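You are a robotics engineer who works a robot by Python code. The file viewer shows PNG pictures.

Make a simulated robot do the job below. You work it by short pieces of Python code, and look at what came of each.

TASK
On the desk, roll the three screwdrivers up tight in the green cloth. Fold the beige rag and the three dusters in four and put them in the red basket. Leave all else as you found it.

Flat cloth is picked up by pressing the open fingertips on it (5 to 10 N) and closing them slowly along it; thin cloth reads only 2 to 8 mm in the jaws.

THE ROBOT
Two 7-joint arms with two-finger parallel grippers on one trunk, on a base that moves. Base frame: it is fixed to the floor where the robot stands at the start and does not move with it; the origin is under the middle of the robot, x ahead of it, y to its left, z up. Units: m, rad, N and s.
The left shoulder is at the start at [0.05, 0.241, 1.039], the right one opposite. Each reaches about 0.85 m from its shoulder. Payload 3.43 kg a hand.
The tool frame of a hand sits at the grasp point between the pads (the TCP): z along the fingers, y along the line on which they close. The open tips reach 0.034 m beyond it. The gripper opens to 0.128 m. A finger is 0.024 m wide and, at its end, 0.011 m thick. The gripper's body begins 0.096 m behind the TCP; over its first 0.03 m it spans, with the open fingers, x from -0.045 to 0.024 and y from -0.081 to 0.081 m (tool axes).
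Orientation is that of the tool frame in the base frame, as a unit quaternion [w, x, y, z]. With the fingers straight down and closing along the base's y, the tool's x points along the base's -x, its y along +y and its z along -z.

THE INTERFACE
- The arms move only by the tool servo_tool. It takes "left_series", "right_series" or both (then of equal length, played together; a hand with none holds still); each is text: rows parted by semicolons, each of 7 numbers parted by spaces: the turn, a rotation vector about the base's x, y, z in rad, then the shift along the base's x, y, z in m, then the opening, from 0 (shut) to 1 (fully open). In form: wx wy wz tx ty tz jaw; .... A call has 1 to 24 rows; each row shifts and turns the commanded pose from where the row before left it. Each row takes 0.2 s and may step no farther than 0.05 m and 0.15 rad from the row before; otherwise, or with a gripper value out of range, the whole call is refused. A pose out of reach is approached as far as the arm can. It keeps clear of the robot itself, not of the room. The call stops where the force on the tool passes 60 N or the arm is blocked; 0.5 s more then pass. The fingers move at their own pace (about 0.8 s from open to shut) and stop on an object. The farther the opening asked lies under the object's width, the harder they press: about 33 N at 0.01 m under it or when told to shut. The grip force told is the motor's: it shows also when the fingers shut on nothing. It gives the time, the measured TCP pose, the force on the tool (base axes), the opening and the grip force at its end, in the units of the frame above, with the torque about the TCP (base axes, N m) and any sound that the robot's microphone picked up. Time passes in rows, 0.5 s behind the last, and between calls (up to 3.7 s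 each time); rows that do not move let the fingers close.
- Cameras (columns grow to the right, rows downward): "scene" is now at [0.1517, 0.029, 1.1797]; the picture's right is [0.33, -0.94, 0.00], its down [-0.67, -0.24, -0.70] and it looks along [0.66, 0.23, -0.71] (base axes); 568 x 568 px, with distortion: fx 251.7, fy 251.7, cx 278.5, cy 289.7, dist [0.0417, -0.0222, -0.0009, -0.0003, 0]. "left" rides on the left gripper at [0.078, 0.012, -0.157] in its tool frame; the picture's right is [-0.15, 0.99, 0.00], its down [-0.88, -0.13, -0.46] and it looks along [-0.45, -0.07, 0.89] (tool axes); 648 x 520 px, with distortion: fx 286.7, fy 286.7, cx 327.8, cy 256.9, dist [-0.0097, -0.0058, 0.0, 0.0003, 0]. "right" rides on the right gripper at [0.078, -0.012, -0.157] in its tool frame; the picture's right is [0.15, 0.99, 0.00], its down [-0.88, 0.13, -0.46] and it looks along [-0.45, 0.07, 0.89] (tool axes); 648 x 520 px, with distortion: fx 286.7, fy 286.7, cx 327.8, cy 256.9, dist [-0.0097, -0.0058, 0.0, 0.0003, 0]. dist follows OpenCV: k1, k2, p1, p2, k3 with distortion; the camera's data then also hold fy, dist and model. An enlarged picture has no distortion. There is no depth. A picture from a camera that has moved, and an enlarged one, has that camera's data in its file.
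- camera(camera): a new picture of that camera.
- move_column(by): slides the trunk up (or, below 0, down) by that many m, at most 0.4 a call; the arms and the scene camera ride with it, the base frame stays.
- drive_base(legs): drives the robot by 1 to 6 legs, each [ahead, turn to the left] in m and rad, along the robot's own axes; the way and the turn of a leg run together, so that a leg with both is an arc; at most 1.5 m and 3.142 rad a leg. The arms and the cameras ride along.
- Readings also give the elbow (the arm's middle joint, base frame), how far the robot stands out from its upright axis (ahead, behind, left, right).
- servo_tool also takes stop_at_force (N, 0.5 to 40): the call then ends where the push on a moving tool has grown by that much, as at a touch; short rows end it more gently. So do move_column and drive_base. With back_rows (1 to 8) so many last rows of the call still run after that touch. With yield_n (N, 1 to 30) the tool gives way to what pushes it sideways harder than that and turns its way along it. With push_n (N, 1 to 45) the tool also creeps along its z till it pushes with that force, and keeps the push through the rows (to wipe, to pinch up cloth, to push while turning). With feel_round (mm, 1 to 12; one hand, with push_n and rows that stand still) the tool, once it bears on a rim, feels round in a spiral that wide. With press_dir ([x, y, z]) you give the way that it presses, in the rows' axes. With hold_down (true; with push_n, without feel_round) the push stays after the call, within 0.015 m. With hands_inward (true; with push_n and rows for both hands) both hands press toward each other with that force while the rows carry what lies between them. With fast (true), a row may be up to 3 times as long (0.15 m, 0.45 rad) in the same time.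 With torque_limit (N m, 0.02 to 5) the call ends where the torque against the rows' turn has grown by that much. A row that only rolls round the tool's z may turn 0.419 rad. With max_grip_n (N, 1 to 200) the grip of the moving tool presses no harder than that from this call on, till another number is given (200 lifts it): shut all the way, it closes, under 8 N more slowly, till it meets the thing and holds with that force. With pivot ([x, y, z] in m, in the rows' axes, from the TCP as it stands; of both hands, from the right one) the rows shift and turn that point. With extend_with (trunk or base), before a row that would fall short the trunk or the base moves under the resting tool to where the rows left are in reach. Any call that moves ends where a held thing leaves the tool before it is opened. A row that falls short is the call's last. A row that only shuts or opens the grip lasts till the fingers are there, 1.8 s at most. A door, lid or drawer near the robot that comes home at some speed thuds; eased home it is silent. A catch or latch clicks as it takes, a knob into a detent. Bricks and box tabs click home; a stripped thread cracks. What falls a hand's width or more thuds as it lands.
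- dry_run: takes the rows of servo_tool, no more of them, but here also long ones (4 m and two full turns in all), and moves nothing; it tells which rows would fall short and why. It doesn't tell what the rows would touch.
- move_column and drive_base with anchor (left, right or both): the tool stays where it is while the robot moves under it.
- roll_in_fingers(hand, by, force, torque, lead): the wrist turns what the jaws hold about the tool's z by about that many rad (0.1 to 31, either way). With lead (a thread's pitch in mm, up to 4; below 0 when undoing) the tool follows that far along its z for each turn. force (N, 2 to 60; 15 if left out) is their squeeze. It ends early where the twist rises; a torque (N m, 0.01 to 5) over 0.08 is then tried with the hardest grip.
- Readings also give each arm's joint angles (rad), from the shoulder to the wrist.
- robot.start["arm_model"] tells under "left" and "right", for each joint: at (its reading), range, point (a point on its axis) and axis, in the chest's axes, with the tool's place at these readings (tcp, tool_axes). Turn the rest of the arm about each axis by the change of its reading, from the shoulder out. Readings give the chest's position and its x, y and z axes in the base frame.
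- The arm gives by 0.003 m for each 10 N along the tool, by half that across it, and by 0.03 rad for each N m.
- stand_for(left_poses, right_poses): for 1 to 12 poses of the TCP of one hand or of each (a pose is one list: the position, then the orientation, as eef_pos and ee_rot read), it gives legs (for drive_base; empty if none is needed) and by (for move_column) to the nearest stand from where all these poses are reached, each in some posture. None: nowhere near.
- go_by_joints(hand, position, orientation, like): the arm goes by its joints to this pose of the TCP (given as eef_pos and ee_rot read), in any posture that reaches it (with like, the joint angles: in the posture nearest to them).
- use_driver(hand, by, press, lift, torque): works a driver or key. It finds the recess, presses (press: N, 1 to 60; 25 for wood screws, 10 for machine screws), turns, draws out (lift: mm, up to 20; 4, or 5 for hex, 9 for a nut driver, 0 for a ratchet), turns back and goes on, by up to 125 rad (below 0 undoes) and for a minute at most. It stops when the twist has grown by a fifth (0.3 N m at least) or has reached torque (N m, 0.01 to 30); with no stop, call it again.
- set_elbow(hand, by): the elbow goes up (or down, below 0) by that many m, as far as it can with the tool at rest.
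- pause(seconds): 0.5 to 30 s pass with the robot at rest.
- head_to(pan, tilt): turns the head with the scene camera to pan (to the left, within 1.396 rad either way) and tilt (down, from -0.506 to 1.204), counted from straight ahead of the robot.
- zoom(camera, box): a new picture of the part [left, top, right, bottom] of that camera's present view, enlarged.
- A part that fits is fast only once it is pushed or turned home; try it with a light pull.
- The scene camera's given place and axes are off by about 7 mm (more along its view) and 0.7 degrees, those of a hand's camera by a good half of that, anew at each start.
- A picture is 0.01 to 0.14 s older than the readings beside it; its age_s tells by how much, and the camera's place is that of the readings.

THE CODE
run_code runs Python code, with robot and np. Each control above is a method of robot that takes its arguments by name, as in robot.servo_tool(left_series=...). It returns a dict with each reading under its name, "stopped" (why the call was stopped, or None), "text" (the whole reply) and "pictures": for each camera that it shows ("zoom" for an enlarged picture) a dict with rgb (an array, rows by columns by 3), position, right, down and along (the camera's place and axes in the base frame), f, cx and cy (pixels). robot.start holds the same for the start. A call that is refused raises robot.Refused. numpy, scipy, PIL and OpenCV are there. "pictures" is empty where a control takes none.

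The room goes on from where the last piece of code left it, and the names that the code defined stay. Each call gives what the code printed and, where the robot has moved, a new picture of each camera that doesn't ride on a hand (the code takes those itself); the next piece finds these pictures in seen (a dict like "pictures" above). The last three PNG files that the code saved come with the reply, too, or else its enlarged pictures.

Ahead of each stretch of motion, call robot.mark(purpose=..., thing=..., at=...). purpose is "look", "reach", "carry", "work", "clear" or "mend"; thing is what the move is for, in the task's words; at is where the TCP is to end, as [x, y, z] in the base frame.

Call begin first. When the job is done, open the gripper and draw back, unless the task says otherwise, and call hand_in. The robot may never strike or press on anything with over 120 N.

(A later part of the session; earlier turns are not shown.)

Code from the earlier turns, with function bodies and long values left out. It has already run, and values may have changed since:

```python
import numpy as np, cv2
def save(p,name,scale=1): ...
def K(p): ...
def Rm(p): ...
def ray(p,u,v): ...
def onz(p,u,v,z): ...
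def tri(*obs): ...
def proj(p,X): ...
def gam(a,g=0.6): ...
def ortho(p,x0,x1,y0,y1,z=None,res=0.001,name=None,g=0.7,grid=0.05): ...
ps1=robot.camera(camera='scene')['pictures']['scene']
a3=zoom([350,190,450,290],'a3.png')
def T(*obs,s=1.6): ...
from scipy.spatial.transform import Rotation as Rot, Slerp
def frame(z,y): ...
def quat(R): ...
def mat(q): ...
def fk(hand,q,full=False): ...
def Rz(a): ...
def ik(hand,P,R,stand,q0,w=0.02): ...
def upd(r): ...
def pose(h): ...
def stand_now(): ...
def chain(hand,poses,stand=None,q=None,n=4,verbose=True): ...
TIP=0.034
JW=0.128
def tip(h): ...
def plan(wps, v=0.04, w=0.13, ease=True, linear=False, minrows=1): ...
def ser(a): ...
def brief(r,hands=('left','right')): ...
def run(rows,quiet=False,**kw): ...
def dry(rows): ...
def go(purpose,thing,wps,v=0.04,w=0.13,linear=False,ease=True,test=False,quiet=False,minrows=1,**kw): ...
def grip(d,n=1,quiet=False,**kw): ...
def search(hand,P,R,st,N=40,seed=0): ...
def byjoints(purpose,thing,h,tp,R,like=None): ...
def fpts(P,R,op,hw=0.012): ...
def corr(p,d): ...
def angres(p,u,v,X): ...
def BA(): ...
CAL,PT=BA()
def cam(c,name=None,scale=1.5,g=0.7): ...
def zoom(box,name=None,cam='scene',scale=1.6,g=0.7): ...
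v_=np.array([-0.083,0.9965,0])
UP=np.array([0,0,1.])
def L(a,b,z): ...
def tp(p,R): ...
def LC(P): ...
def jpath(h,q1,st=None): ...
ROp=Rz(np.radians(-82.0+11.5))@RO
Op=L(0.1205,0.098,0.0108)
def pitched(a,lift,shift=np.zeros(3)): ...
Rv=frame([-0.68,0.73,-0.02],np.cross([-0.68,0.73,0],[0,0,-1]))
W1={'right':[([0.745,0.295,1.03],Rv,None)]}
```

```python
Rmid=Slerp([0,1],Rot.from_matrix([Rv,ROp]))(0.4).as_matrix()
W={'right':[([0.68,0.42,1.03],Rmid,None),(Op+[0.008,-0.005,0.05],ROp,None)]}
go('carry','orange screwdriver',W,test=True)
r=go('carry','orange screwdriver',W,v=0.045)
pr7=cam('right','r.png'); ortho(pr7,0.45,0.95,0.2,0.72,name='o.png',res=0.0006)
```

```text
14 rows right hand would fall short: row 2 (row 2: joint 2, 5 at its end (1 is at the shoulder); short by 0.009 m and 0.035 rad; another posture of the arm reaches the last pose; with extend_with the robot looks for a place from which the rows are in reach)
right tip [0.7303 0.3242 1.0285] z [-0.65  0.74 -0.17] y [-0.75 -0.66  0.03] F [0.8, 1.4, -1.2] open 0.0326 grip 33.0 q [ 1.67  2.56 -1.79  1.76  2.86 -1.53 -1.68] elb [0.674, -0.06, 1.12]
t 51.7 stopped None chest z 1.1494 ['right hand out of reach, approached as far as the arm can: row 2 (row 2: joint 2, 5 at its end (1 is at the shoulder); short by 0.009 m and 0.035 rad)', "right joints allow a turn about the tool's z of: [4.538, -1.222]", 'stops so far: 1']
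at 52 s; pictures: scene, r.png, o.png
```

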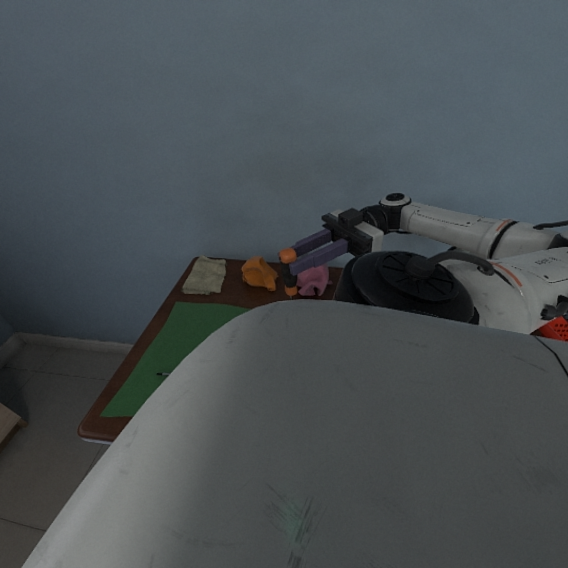

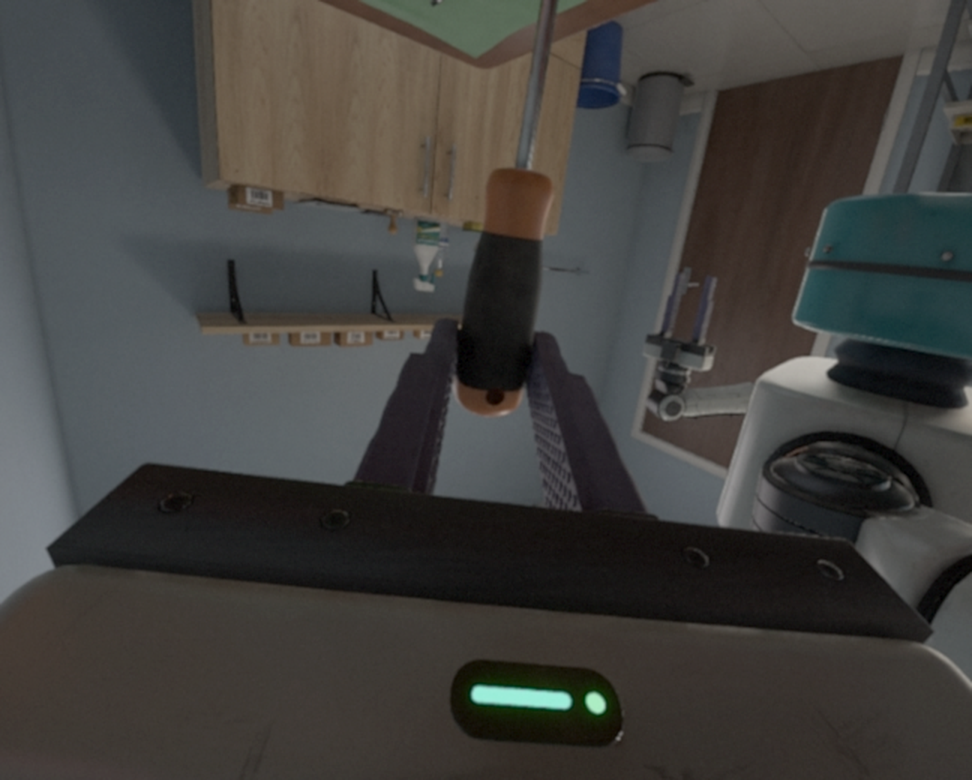

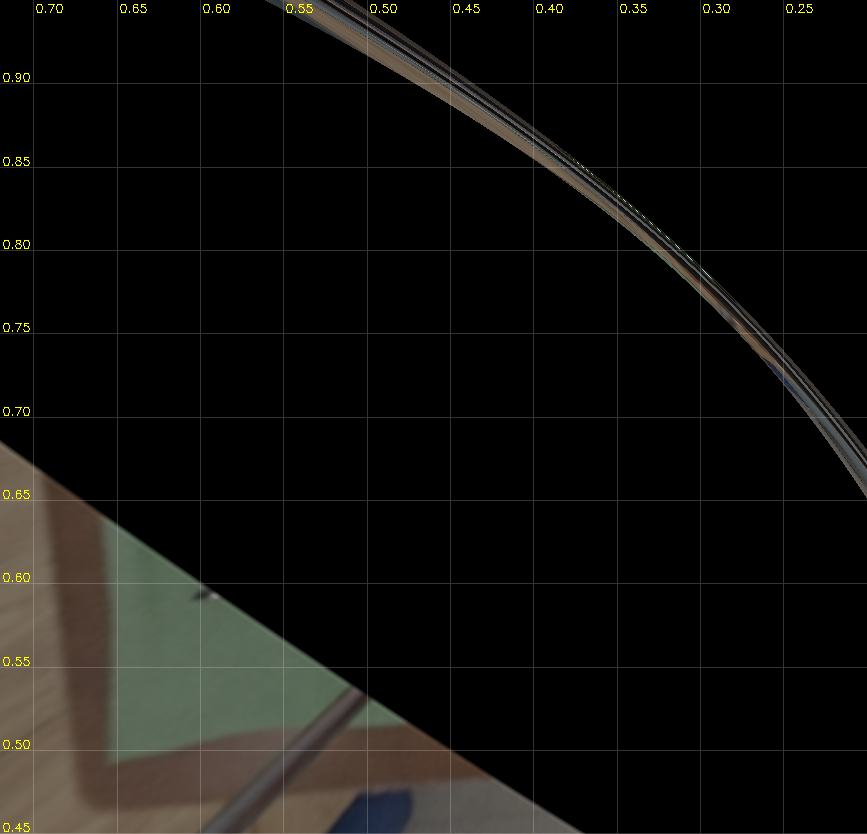

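```python
class Short(Exception): pass
def go(purpose,thing,wps,v=0.04,w=0.13,linear=False,ease=True,test=False,quiet=False,minrows=1,force=False,**kw):
    rows=plan(wps,v,w,ease,linear,minrows); t=dry(rows)
    if test: print(len(next(iter(rows.values()))),'rows',t); return 'every row is in reach' in t
    if 'short' in t and not force: raise Short(t)
    h=list(rows)[0]; robot.mark(purpose=purpose,thing=thing,at=[float(x) for x in pose(h)[0]+rows[h][:,3:6].sum(0)])
    return run(rows,quiet,**kw)
Rn=pose('right')[1]
Rm1=Slerp([0,1],Rot.from_matrix([Rn,ROp]))(0.2).as_matrix()
Rm2=Slerp([0,1],Rot.from_matrix([Rn,ROp]))(0.6).as_matrix()
W={'right':[([0.735,0.42,1.01],Rm1,None),([0.67,0.57,0.93],Rm2,None),(Op+[0.008,-0.005,0.05],ROp,None)]}
r=go('carry','orange screwdriver',W,v=0.045)
pr7=cam('right','r.png'); ortho(pr7,0.45,0.95,0.2,0.72,name='o.png',res=0.0006)
```

```text
right tip [0.623  0.6057 0.8211] z [ 0.  0. -1.] y [-0.99 -0.13 -0.  ] F [1.4, 1.5, -0.6] open 0.0326 grip 33.5 q [ 1.13  1.04 -1.17  1.71  1.35 -1.61  0.43] elb [0.767, 0.342, 1.082]
t 54.7 stopped None chest z 1.1494 ["right joints allow a turn about the tool's z of: [2.618, -3.316]", 'stops so far: 1']
at 55 s; pictures: scene, r.png, o.png
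```

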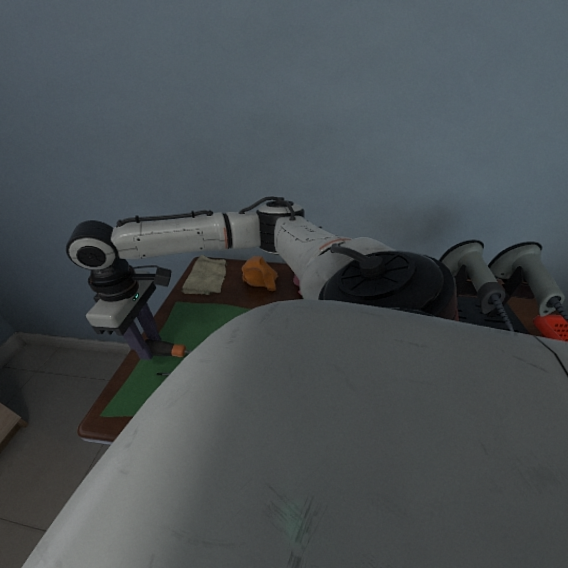

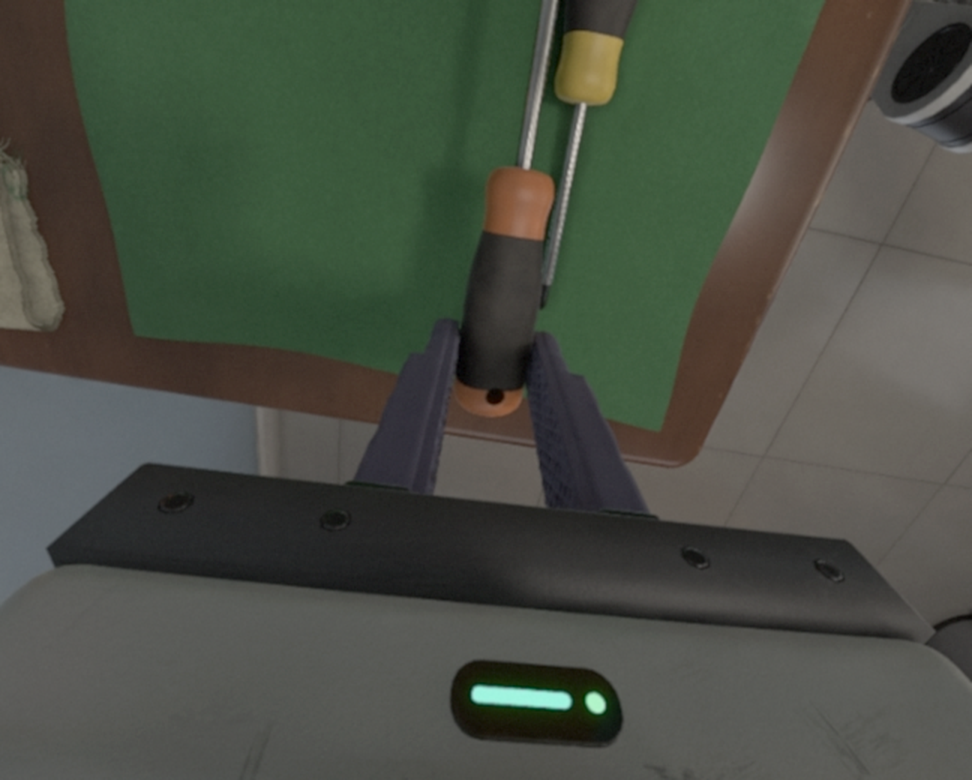

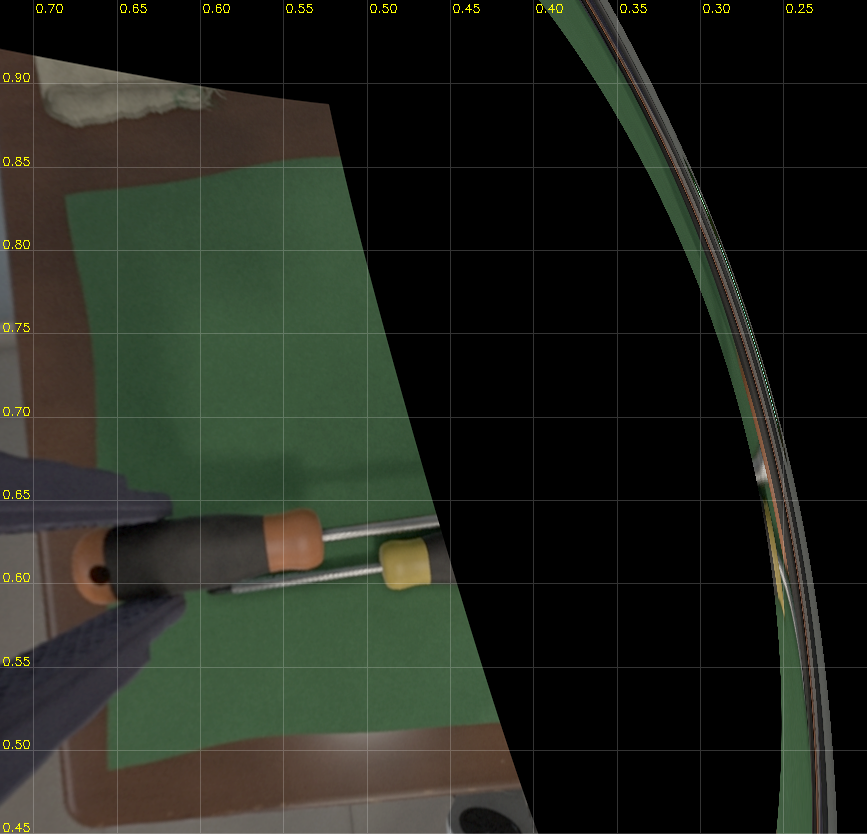

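```python
r=go('carry','orange screwdriver',{'right':[(Op+[0.002,-0.001,0.015],ROp,None),(Op,ROp,None)]},v=0.018)
robot.mark(purpose='clear',thing='orange screwdriver',at=[float(x) for x in Op+[0,0,0.1]])
r=grip({'right':0.045},quiet=True)
RS=frame([0.22,-0.62,-0.75],[-1,0.05,-0.1])
W={'right':[(Op+[0.005,-0.005,0.07],ROp,None),([0.80,0.36,0.93],Slerp([0,1],Rot.from_matrix([ROp,RS]))(0.35).as_matrix(),0.055),([1.04,0.07,0.93],RS,0.06)]}
go('reach','stubby screwdriver',W,test=True)
chain('right',[tp(p,R_) for p,R_,_ in W['right']]+[tp([1.075,-0.035,0.85],RS),tp([1.095,-0.105,0.768],RS)])
```

```text
right tip [0.6155 0.6113 0.7743] z [ 0. -0. -1.] y [-0.99 -0.14 -0.  ] F [2.8, -0.8, 8.2] open 0.0325 grip 33.3 q [ 1.05  0.99 -1.2   1.64  1.29 -1.53  0.42] elb [0.757, 0.349, 1.064]
t 56.2 stopped None chest z 1.1496 ["right joints allow a turn about the tool's z of: [2.618, -3.316]", 'stops so far: 1']
21 rows every row is in reach
right [0.6199 0.6062 0.8748] q [ 1.15  1.04 -1.14  1.72  1.38 -1.66  0.44] err 0.000 0.00 worst 0.000 elbow [0.77 0.34 1.09] wrist [0.62 0.61 1.11] d 0.428
right [0.7967 0.3678 0.9629] q [ 1.17  1.85 -1.12  2.03  1.64 -1.83  0.06] err 0.000 0.00 worst 0.000 elbow [0.8  0.12 1.18] wrist [0.77 0.42 1.19] d 0.357
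right [1.0325 0.0911 0.9556] q [ 1.01  2.15 -1.51  1.46  1.29 -1.56 -0.66] err 0.000 0.00 worst 0.000 elbow [0.76 0.05 1.23] wrist [0.98 0.24 1.13] d 0.482
right [ 1.0675 -0.0139  0.8756] q [ 1.17  2.12 -1.94  1.19  1.31 -1.21 -0.79] err 0.000 0.00 worst 0.000 elbow [0.77 0.05 1.2 ] wrist [1.02 0.13 1.05] d 0.528
right [ 1.0875 -0.0839  0.7936] q [ 1.63  2.02 -2.49  0.78  1.38 -0.97 -0.96] err 0.000 0.00 worst 0.000 elbow [0.78 0.06 1.13] wrist [1.04 0.06 0.97] d 0.579
at 58 s; pictures: scene
```

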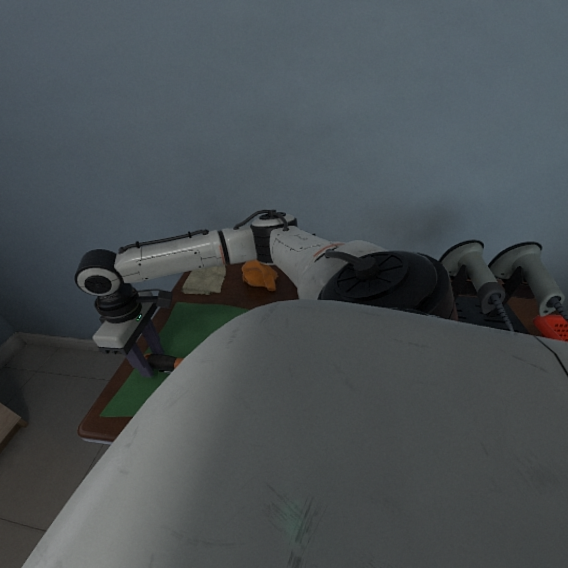

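```python
pr8=cam('right','r0.png')
r=go('reach','stubby screwdriver',W,v=[0.03,0.045,0.045])
pr9=cam('right','r.png')
```

```text
right tip [1.0397 0.0702 0.9269] z [ 0.22 -0.62 -0.76] y [-0.97 -0.06 -0.23] F [-0.6, 2.0, -1.2] open 0.0595 grip 0.2 q [ 0.95  2.15 -1.5   1.45  1.34 -1.52 -0.65] elb [0.764, 0.059, 1.24]
t 62.5 stopped None chest z 1.15 ["right joints allow a turn about the tool's z of: [3.84, -2.269]", 'stops so far: 1']
at 62 s; pictures: scene, r0.png, r.png
```

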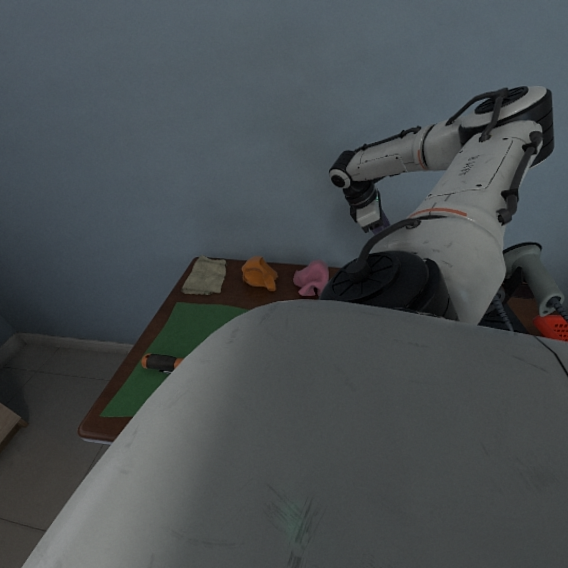

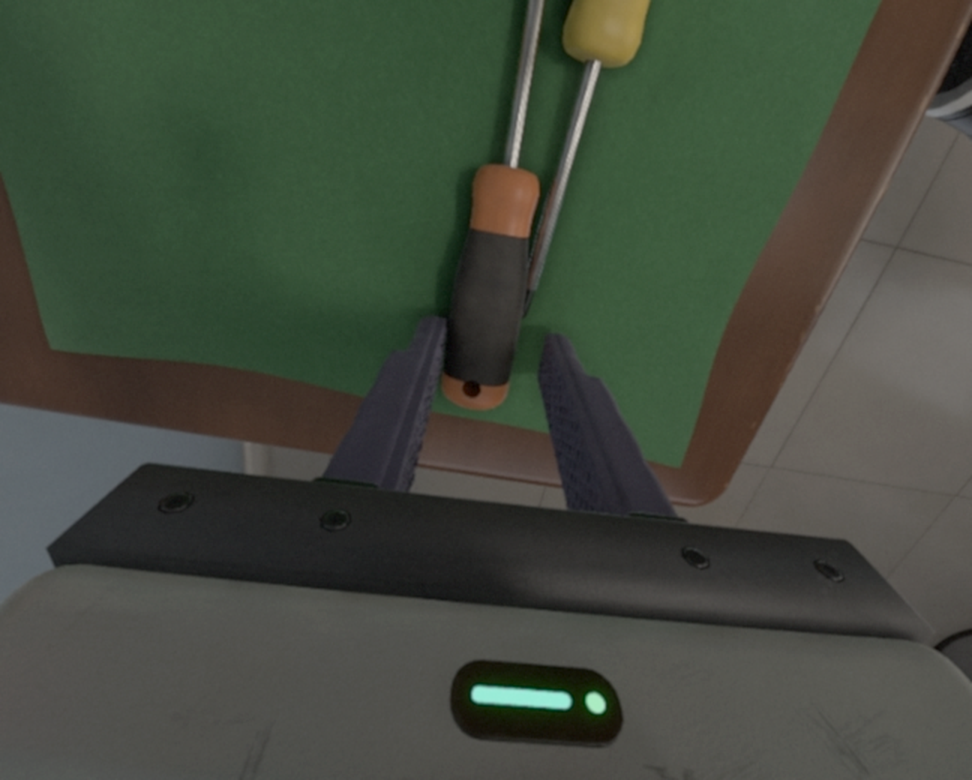

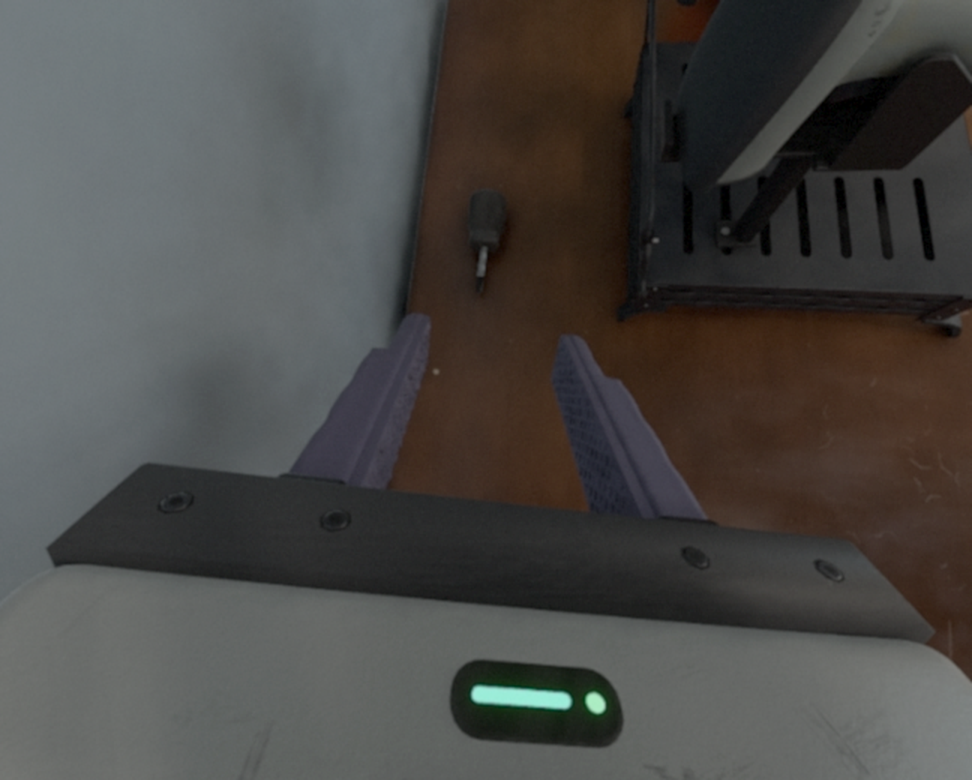

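```python
d1=zoom([260,90,460,230],'z.png',cam='right',g=0.5)
print('tip',onz(pr9,480/1.5,293/1.5,0.766),'neck',onz(pr9,484/1.5,250/1.5,0.773),'butt',onz(pr9,488/1.5,196/1.5,0.779),'sides',onz(pr9,468/1.5,215/1.5,0.778),onz(pr9,508/1.5,215/1.5,0.778))
print('desk back',onz(pr9,431/1.5,150/1.5,0.76),onz(pr9,412/1.5,300/1.5,0.76))
print(proj(pr9,np.array([PT['hook'],PT['clamp'],PT['stubtip'],PT['stubneck']]))*1.5)
print(tri((pr9,655/1.5,240/1.5),(corr(a3,CAL['scene']),232/1.6,380/1.6)))
print('nose',tri((pr9,720/1.5,184/1.5),(corr(a3,CAL['scene']),260/1.6,281/1.6)))
def toolpts(tp_,R,op=0.06):
    P=np.array(tp_)-TIP*R[:,2]
    pts={'body':[[x,y,z] for x in(-0.045,0.03) for y in(-0.07,0.07) for z in(-0.096,-0.15)],'cam':[[x,y,z] for x in(0.06,0.115) for y in(-0.04,0.015) for z in(-0.145,-0.19)]}
    for k,v in pts.items():
        W_=P+np.array(v)@R.T; print(k,W_.min(0),W_.max(0))
toolpts([1.095,-0.11,0.772],RS)
```

```text
tip [ 1.09   -0.0315  0.766 ] neck [ 1.0923 -0.0706  0.773 ] butt [ 1.0969 -0.1226  0.779 ] sides [ 1.1123 -0.1019  0.778 ] [ 1.0752 -0.1049  0.778 ]
desk back [ 1.1714 -0.1867  0.76  ] [ 1.1546 -0.0202  0.76  ]
[[646.2157 295.3023]
 [655.4634 243.4623]
 [482.1749 295.8548]
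 [484.6642 250.3107]]
(array([ 0.9612, -0.0286,  0.8732]), [0.0008, 0.0008])
nose (array([ 0.9421, -0.0264,  0.9263]), [0.0018, 0.0018])
body [ 0.9835 -0.0569  0.8256] [1.1388 0.0437 0.9452]
cam [ 1.0195 -0.0895  0.94  ] [ 1.0883 -0.0153  1.0207]
at 62 s; pictures: z.png
```

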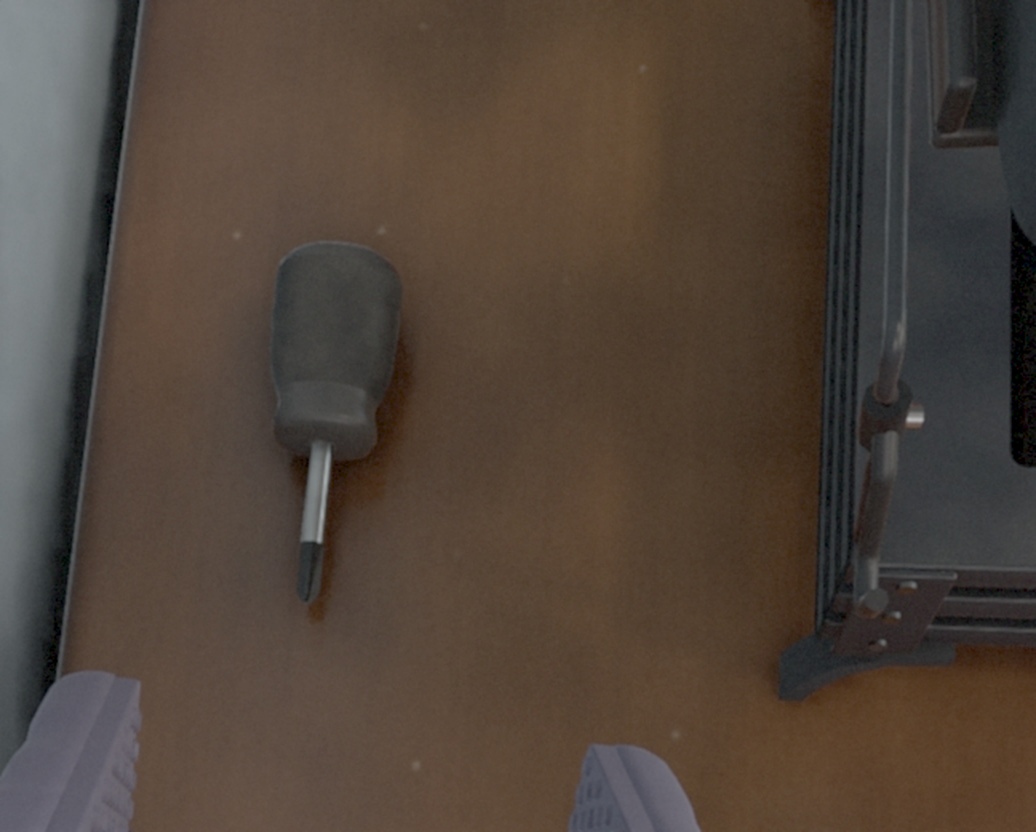

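```python
zs=np.array([0.2,-0.62,-0.76]); sa=np.array([-0.07,1,0]); RS=frame(zs,-np.cross(zs,sa))
GS=np.array([1.0945,-0.113,0.7765]); toolpts(GS,RS)
r=go('reach','stubby screwdriver',{'right':[(GS+[-0.015,0.075,0.07],RS,0.056),(GS+[-0.004,0.025,0.025],RS,0.056),(GS,RS,0.056)]},v=[0.035,0.025,0.015])
pr10=cam('right','r.png')
```

```text
body [ 0.9872 -0.0607  0.8333] [1.1402 0.0409 0.9489]
cam [ 1.0267 -0.0931  0.9465] [ 1.0935 -0.0184  1.0258]
right tip [ 1.0942 -0.1138  0.7771] z [ 0.2  -0.62 -0.76] y [-0.98 -0.06 -0.2 ] F [0.4, 2.9, -0.9] open 0.0564 grip 0.0 q [ 1.59  2.   -2.5   0.74  1.47 -0.97 -1.04] elb [0.781, 0.0629, 1.132]
t 65.1 stopped None chest z 1.1499 ["right joints allow a turn about the tool's z of: [4.014, -1.92]", 'stops so far: 1']
at 65 s; pictures: scene, r.png
```

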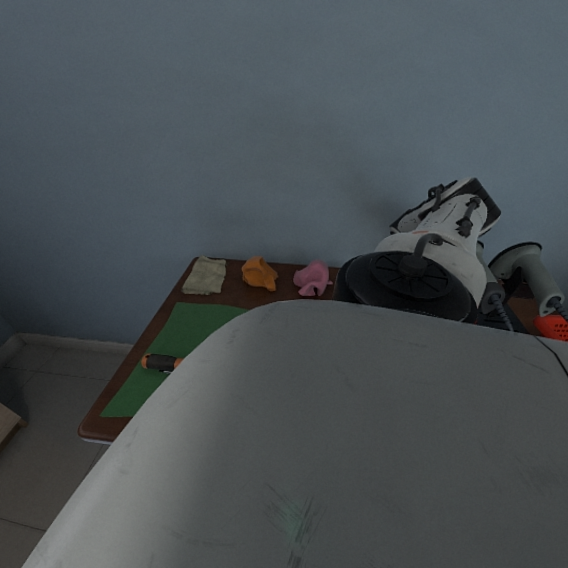

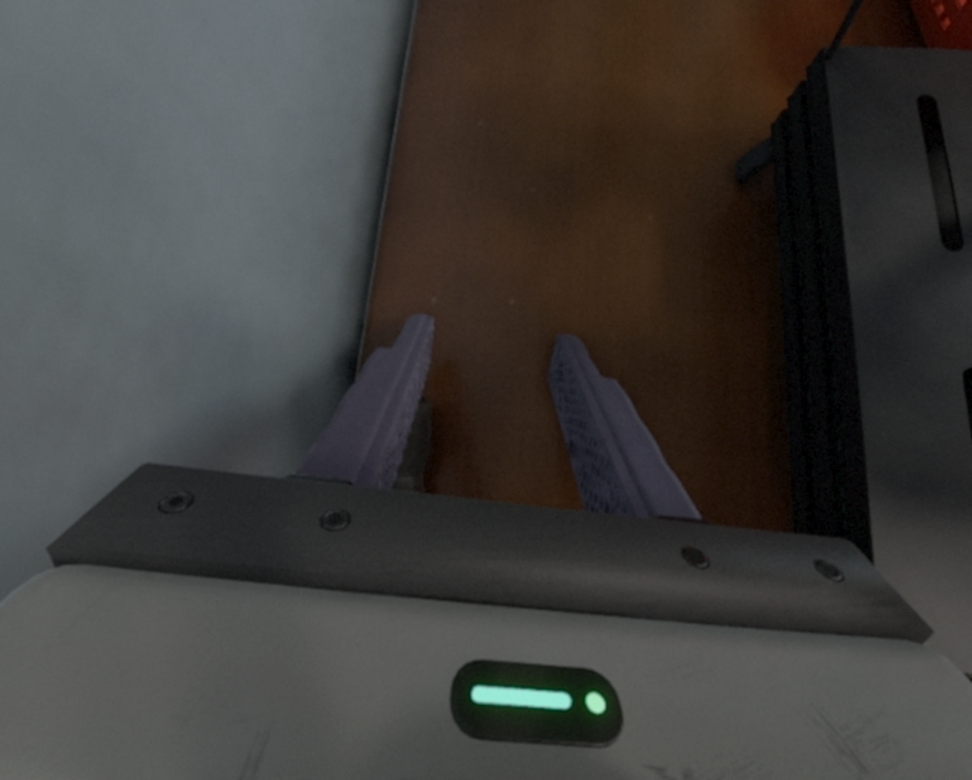

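```python
d2=zoom([220,190,400,340],'z.png',cam='right',g=0.45)
print(onz(pr10,431/1.5,440/1.5,0.778),onz(pr10,425/1.5,402/1.5,0.778))
print(proj(pr10,np.array([[1.0969,-0.1226,0.779],[1.0923,-0.0706,0.773],[1.09,-0.0315,0.766]]))*1.5)
print('specks',onz(d1,237/1.6,236/1.6,0.76),onz(d1,382/1.6,231/1.6,0.76),onz(pr10,433/1.5,300/1.5,0.76),onz(pr10,511/1.5,301/1.5,0.76))
print(r['text'])
```

```text
[ 1.1138 -0.067   0.778 ] [ 1.1203 -0.0839  0.778 ]
[[488.5652 330.1051]
 [479.9212 441.2516]
 [471.4057 528.6424]]
specks [ 1.1336 -0.1445  0.76  ] [ 1.0917 -0.149   0.76  ] [ 1.1334 -0.1427  0.76  ] [ 1.0914 -0.1474  0.76  ]
clock: 65.1
left_eef_pos: [-0.0221, 0.5445, 1.0138]
left_ee_rot: [-0.001, -0.016, 1.0, 0.001]
left_ft_force: [-1.7, -0.2, 0.1]
left_ft_torque: [0.23, -0.47, -0.09]
left_opening: 0.05
left_gripper_force: 0.0
left_joint angles: [2.028, 1.187, -1.749, 2.094, 1.838, -1.7, -0.578]
left_elbow: [-0.254, 0.359, 1.206]
right_eef_pos: [1.0875, -0.0926, 0.8028]
right_ee_rot: [-0.16, -0.66, 0.665, -0.311]
right_ft_force: [0.4, 2.9, -0.9]
right_ft_torque: [-0.52, 0.0, -0.04]
right_opening: 0.0564
right_gripper_force: 0.0
right_joint angles: [1.588, 2.002, -2.503, 0.74, 1.47, -0.974, -1.04]
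right_elbow: [0.781, 0.0629, 1.132]
right joints allow a turn about the tool's z of: [4.014, -1.92]
trunk travel left (down, up): [-0.321, 0.08]
robot x, y, heading: [0.257, 0.1548, 1.521]
stands out: [0.44, 0.28, 0.59, 0.89]
chest position: [0.2574, 0.1591, 1.1499]
chest axes: [[0.0531, 0.9986, 0.0], [-0.9986, 0.0531, 0.0001], [0.0001, 0.0, 1.0]]
head pan, tilt: [-1.3, 0.7]
stops so far: 1
at 65 s; pictures: z.png
```

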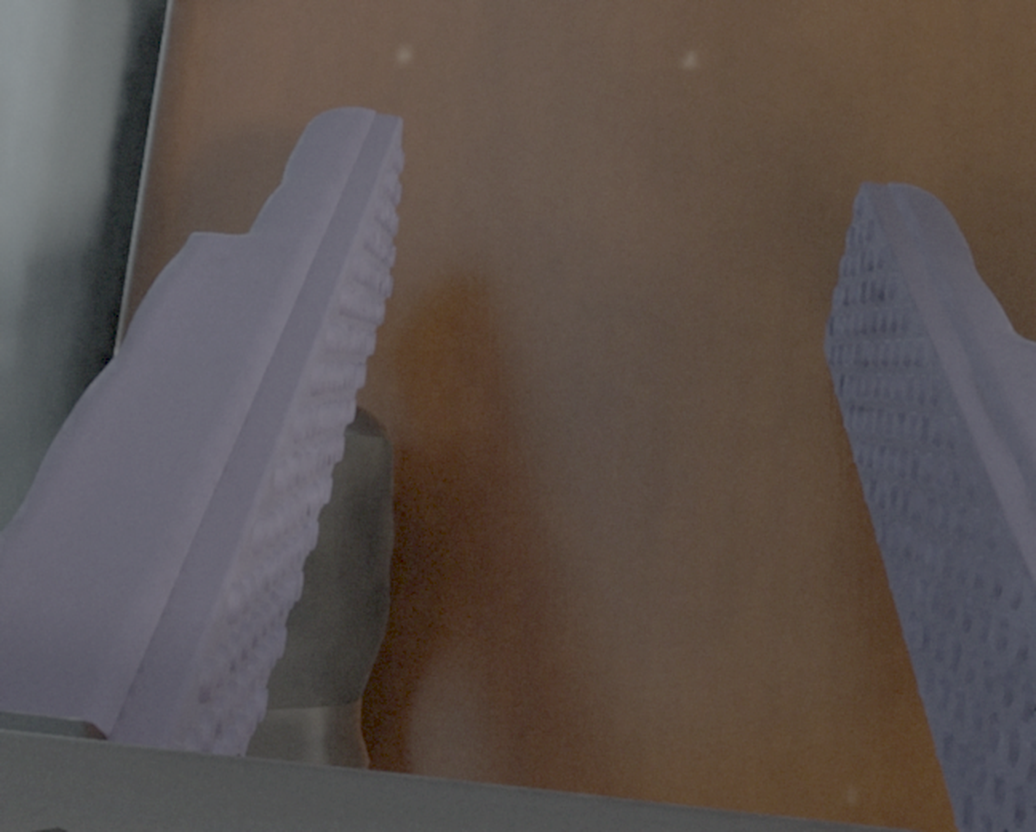

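```python
zs2=np.array([0.33,-0.60,-0.73]); RS2=frame(zs2,-np.cross(zs2,sa))
r=go('mend','stubby screwdriver',{'right':[(GS+[0,0.008,0.03],RS,None),([1.105,-0.03,0.85],RS2,None)]},v=0.018,w=0.06)
pr11=cam('right','r.png'); d3=zoom([230,170,420,340],'z.png',cam='right',g=0.45)
```

```text
right tip [ 1.1048 -0.0291  0.8501] z [ 0.33 -0.6  -0.73] y [-0.93 -0.07 -0.37] F [0.5, 0.9, -0.6] open 0.0564 grip 0.0 q [ 1.15  2.1  -1.95  1.19  1.25 -1.09 -0.66] elb [0.77, 0.05, 1.2]
t 67.3 stopped None chest z 1.1489 ["right joints allow a turn about the tool's z of: [4.538, -2.269]", 'stops so far: 1']
at 67 s; pictures: scene, r.png, z.png
```

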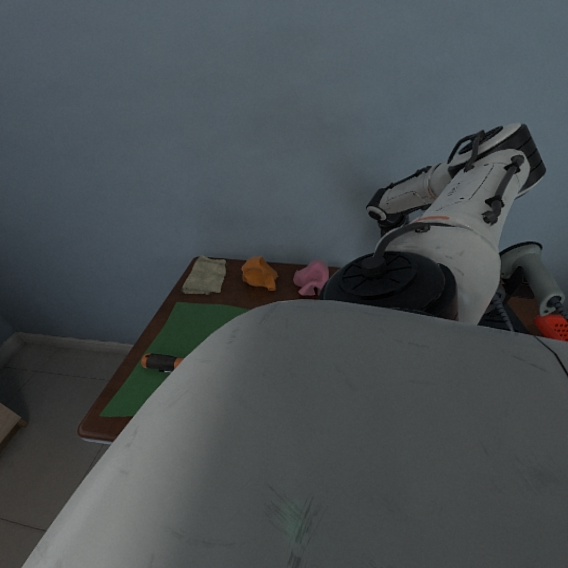

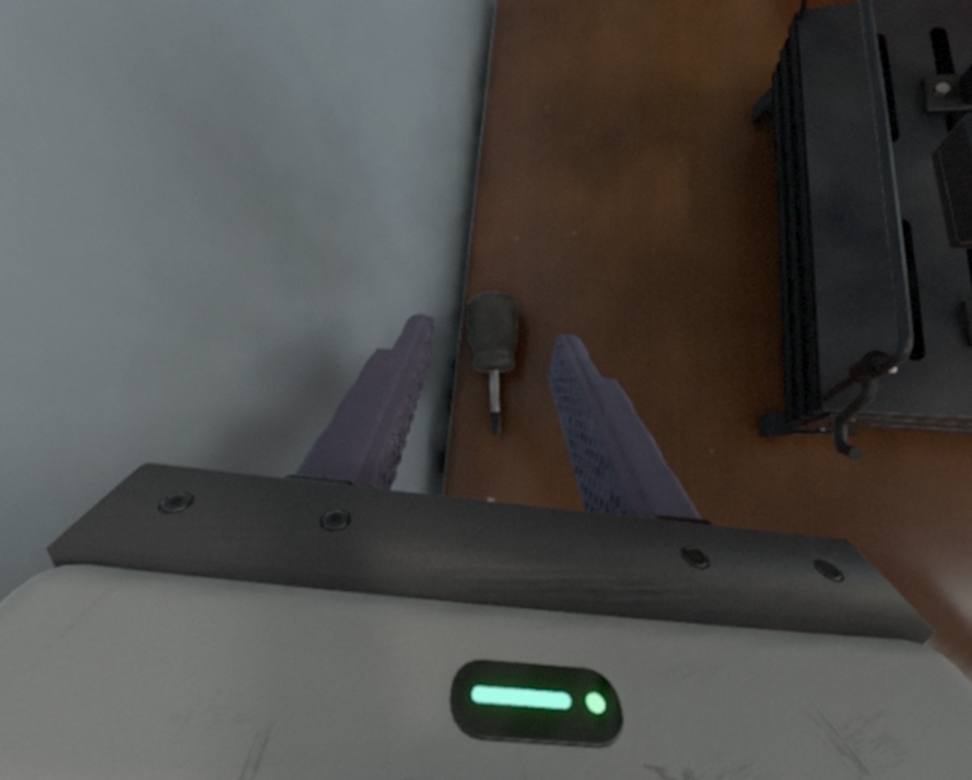

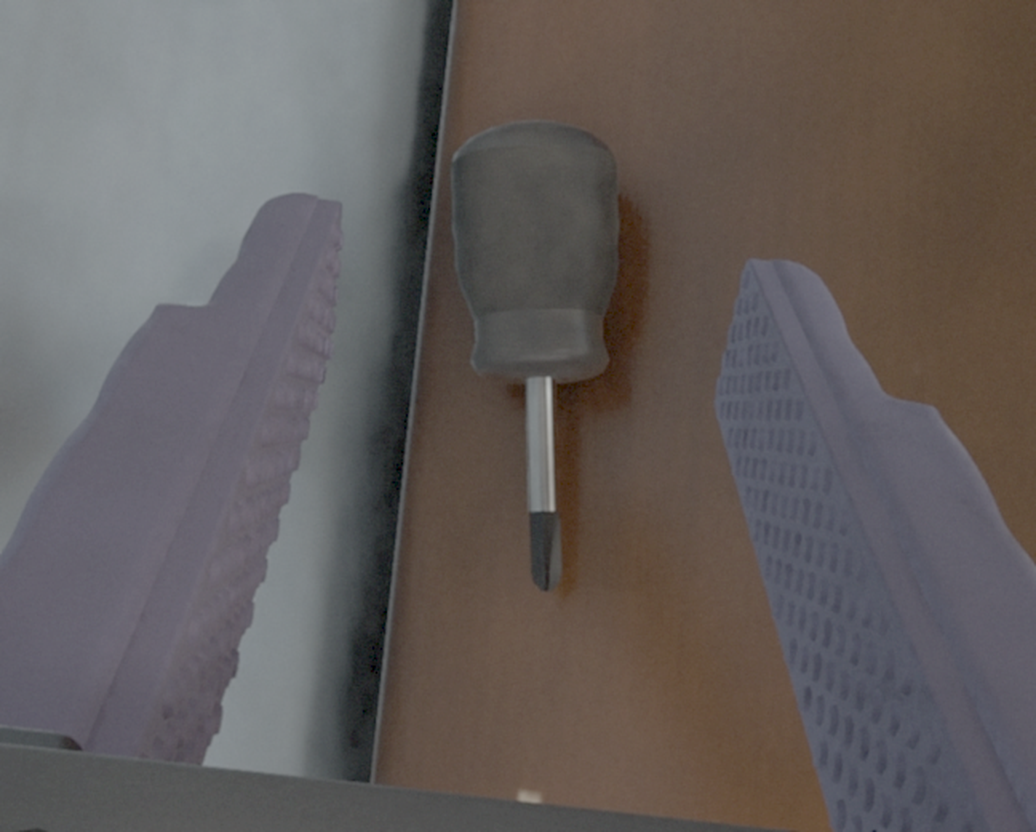

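```python
f=lambda u,v,z: onz(d3,u/1.6,v/1.6,z)
print('tip',f(545,590,0.768),'neck',f(540,378,0.774),'sides',f(452,190,0.777),f(618,190,0.777),'butt',f(533,135,0.779),'edge',f(430,230,0.76),f(385,680,0.76))
print('edge tri',)
ps1c=corr(ps1,CAL['scene']); print(onz(ps1c,130,290,0),onz(ps1c,68,277,0))
toolpts([1.133,-0.075,0.779],RS2)
print(proj(d3,fpts(*pose('right'),0.0564+0.002))*1.6)
```

```text
tip [1.1193 0.0042 0.768 ] neck [ 1.1265 -0.0374  0.774 ] sides [ 1.1525 -0.0752  0.777 ] [ 1.1165 -0.0776  0.777 ] butt [ 1.1362 -0.0878  0.779 ] edge [ 1.1632 -0.0721  0.76  ] [1.1525 0.0273 0.76  ]
edge tri
[0.9922 1.4915 0.    ] [0.9408 2.0256 0.    ]
body [ 1.0022 -0.0256  0.8222] [1.1629 0.0757 0.9562]
cam [ 1.0254 -0.0604  0.9387] [1.1008 0.014  1.0235]
[[322.1285 355.9068]
 [335.9616 200.8299]
 [708.5324 407.1449]
 [742.2827 257.8994]]
at 67 s; pictures: none, as the robot has not moved
```

```python
sa=np.array([-0.17,1,0]); zs2=np.array([0.36,-0.47,-0.806]); RS2=frame(zs2,-np.cross(zs2,sa))
GS=np.array([1.1345,-0.075,0.779]); toolpts(GS,RS2)
chain('right',[tp(GS-0.05*RS2[:,2],RS2),tp(GS,RS2)])
r=go('mend','stubby screwdriver',{'right':[(GS-0.045*RS2[:,2],RS2,0.049)]},v=0.012,w=0.04)
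pr12=cam('right','r0.png')
```

```text
body [ 1.0022 -0.0511  0.8388] [1.1541 0.0616 0.9648]
cam [ 1.0371 -0.0931  0.9481] [ 1.1059 -0.0155  1.0295]
right [ 1.1043 -0.0355  0.8467] q [ 1.3   2.16 -2.08  1.08  1.36 -0.91 -0.96] err 0.000 0.00 worst 0.000 elbow [0.76 0.03 1.18] wrist [1.02 0.08 1.04] d 0.544
right [ 1.1223 -0.059   0.8064] q [ 1.56  2.08 -2.33  0.81  1.42 -0.83 -1.1 ] err 0.000 0.00 worst 0.000 elbow [0.77 0.05 1.14] wrist [1.04 0.05 1.  ] d 0.576
right tip [ 1.1184 -0.0542  0.8154] z [ 0.36 -0.47 -0.81] y [-0.93 -0.15 -0.32] F [0.6, 2.3, -0.8] open 0.0486 grip 0.1 q [ 1.31  2.14 -2.1   1.05  1.38 -0.9  -0.97] elb [0.763, 0.032, 1.179]
t 69.2 stopped None chest z 1.1488 ["right joints allow a turn about the tool's z of: [4.887, -1.92]", 'stops so far: 1']
at 69 s; pictures: scene, r0.png
```

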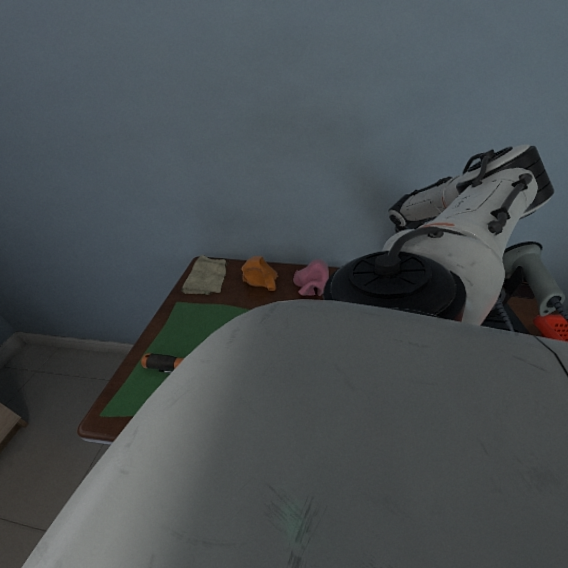

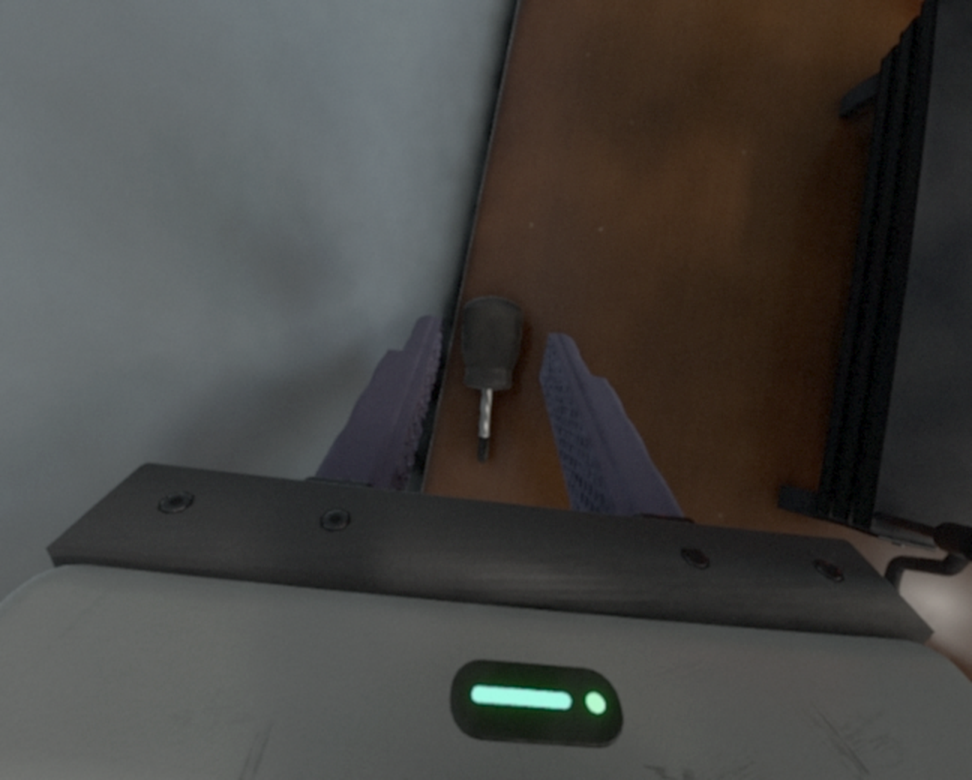

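```python
print(onz(pr12,461/1.5,325/1.5,0.777),onz(pr12,523/1.5,330/1.5,0.777))
r=go('mend','stubby screwdriver',{'right':[(GS,RS2,0.049)]},v=0.007,w=0.04,stop_at_force=7)
pr13=cam('right','r0.png')
```

```text
[ 1.152  -0.0691  0.777 ] [ 1.1154 -0.0745  0.777 ]
right tip [ 1.1346 -0.0744  0.779 ] z [ 0.36 -0.47 -0.81] y [-0.93 -0.17 -0.32] F [0.1, 1.9, -0.4] open 0.0486 grip 0.1 q [ 1.54  2.07 -2.34  0.81  1.44 -0.82 -1.1 ] elb [0.772, 0.046, 1.139]
t 71.6 stopped None chest z 1.1489 ["right joints allow a turn about the tool's z of: [4.189, -1.92]", 'stops so far: 1']
at 72 s; pictures: scene, r0.png
```

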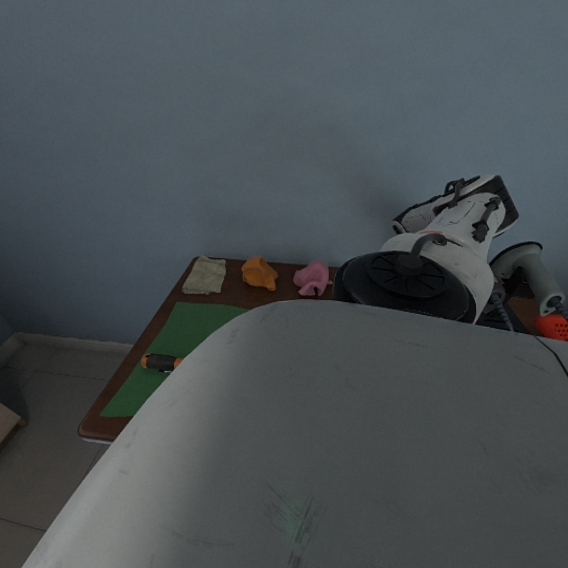

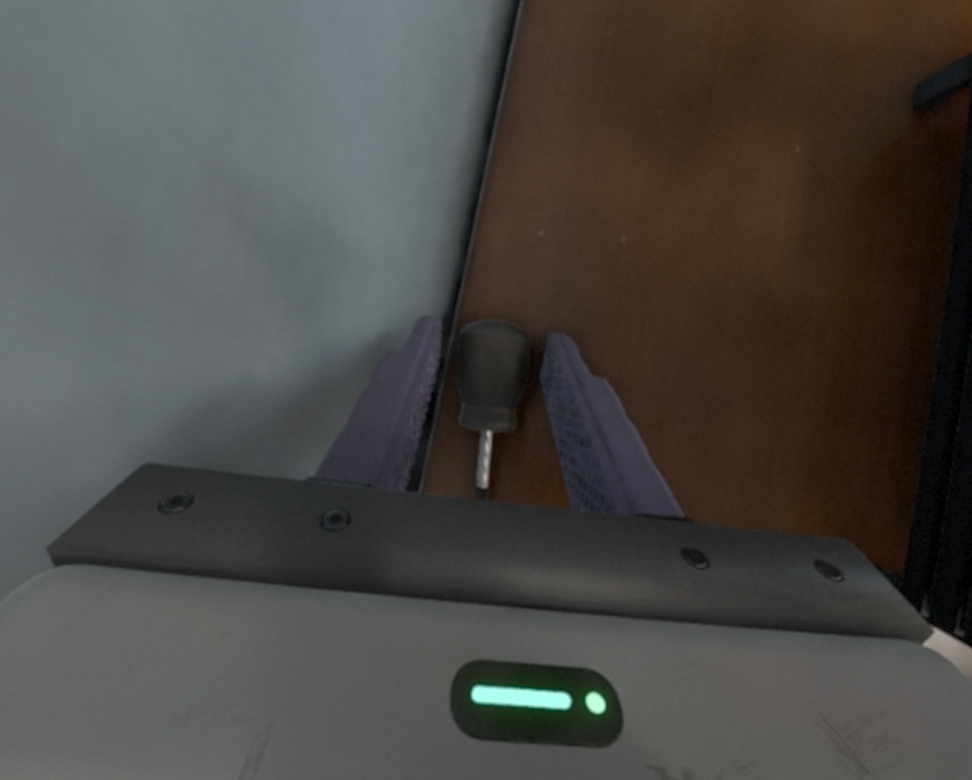

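```python
robot.mark(purpose='reach',thing='stubby screwdriver',at=[float(x) for x in pose('right')[0]])
d=0.002*RS2[:,2]
r=run({'right':np.array([[0,0,0,*d,0.043/JW],[0,0,0,0,0,0,0.0]])},max_grip_n=7)
pr14=cam('right','r0.png')
```

```text
right tip [ 1.1348 -0.0756  0.7769] z [ 0.36 -0.47 -0.81] y [-0.93 -0.17 -0.32] F [-0.3, 2.2, -0.2] open 0.0354 grip 8.3 q [ 1.56  2.07 -2.35  0.8   1.44 -0.81 -1.1 ] elb [0.773, 0.047, 1.137]
t 73.1 stopped None chest z 1.1488 ["right joints allow a turn about the tool's z of: [4.189, -1.745]", 'stops so far: 1']
at 73 s; pictures: scene, r0.png
```

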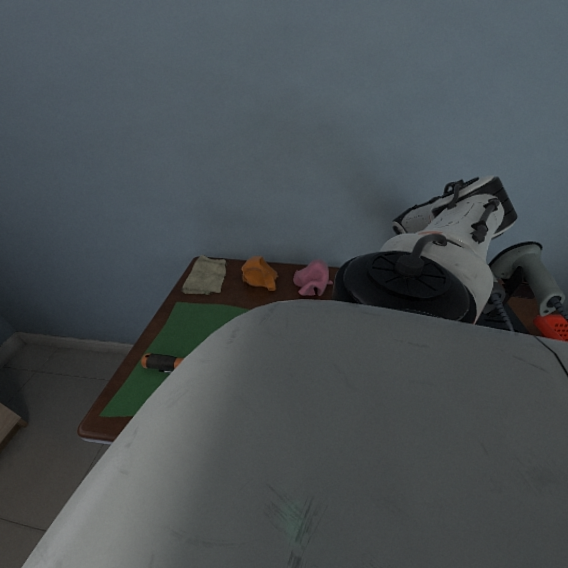

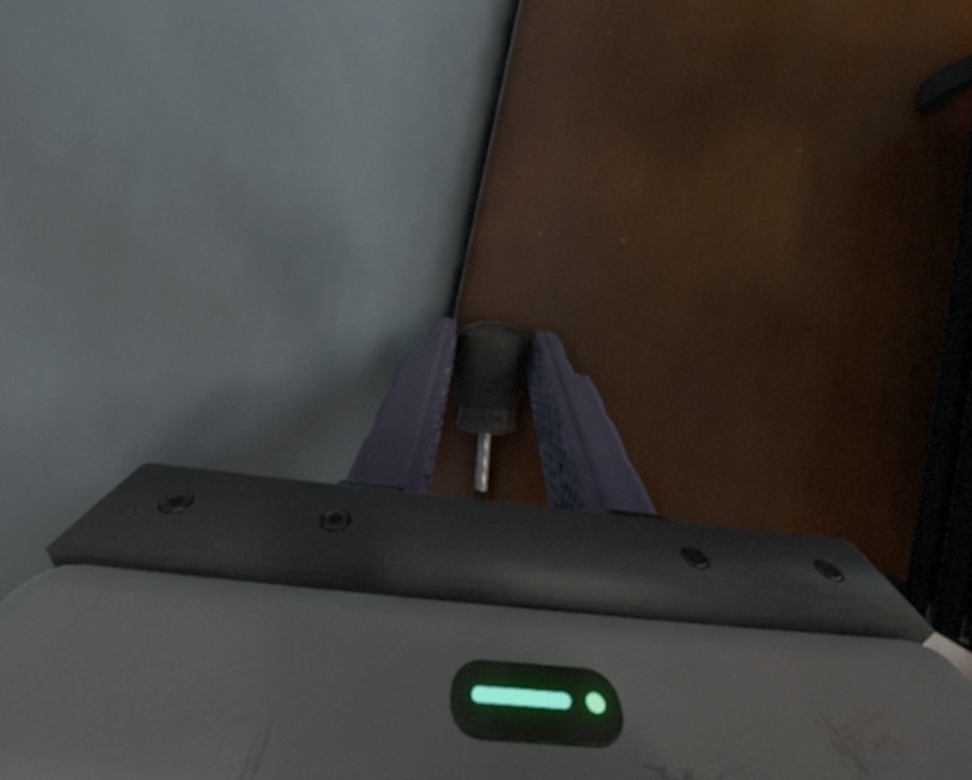

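```python
sv=Rz(np.radians(2.5))@v_; 
zp=-np.cos(0.55)*UP-np.sin(0.55)*sv; RSp=frame(zp,-np.cross(zp,sv))
t0=tip('right')
r=go('carry','stubby screwdriver',{'right':[(t0-0.05*RS2[:,2],RS2,None),([1.06,0.04,0.90],RS2,None)]},v=[0.015,0.03],max_grip_n=15)
W={'right':[([0.88,0.28,0.93],Slerp([0,1],Rot.from_matrix([RS2,RSp]))(0.4).as_matrix(),None),([0.68,0.47,0.89],RSp,None),(L(0.118,-0.012,0.075),RSp,None)]}
r=go('carry','stubby screwdriver',W,v=[0.045,0.045,0.03])
pr15=cam('right','r.png'); ortho(pr15,0.45,0.95,0.1,0.72,name='o.png',res=0.0006,z=0.775)
```

```text
right tip [1.0607 0.0393 0.9002] z [ 0.36 -0.47 -0.81] y [-0.93 -0.16 -0.32] F [0.6, 0.6, -3.9] open 0.035 grip 13.3 q [ 1.    2.3  -1.66  1.54  1.31 -1.18 -0.71] elb [0.736, 0.02, 1.25]
t 75.6 stopped None chest z 1.1488 ["right joints allow a turn about the tool's z of: [4.712, -2.269]", 'stops so far: 1']
right tip [0.6207 0.5017 0.8343] z [ 0.07 -0.52 -0.85] y [-0.99 -0.12 -0.  ] F [1.2, 0.7, -0.9] open 0.035 grip 12.3 q [-1.14  2.45  0.59  1.55  2.19 -1.45  0.3 ] elb [0.702, 0.416, 1.237]
t 80.5 stopped None chest z 1.1496 ["right joints allow a turn about the tool's z of: [2.793, -3.316]", 'stops so far: 1']
at 81 s; pictures: scene, r.png, o.png
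```

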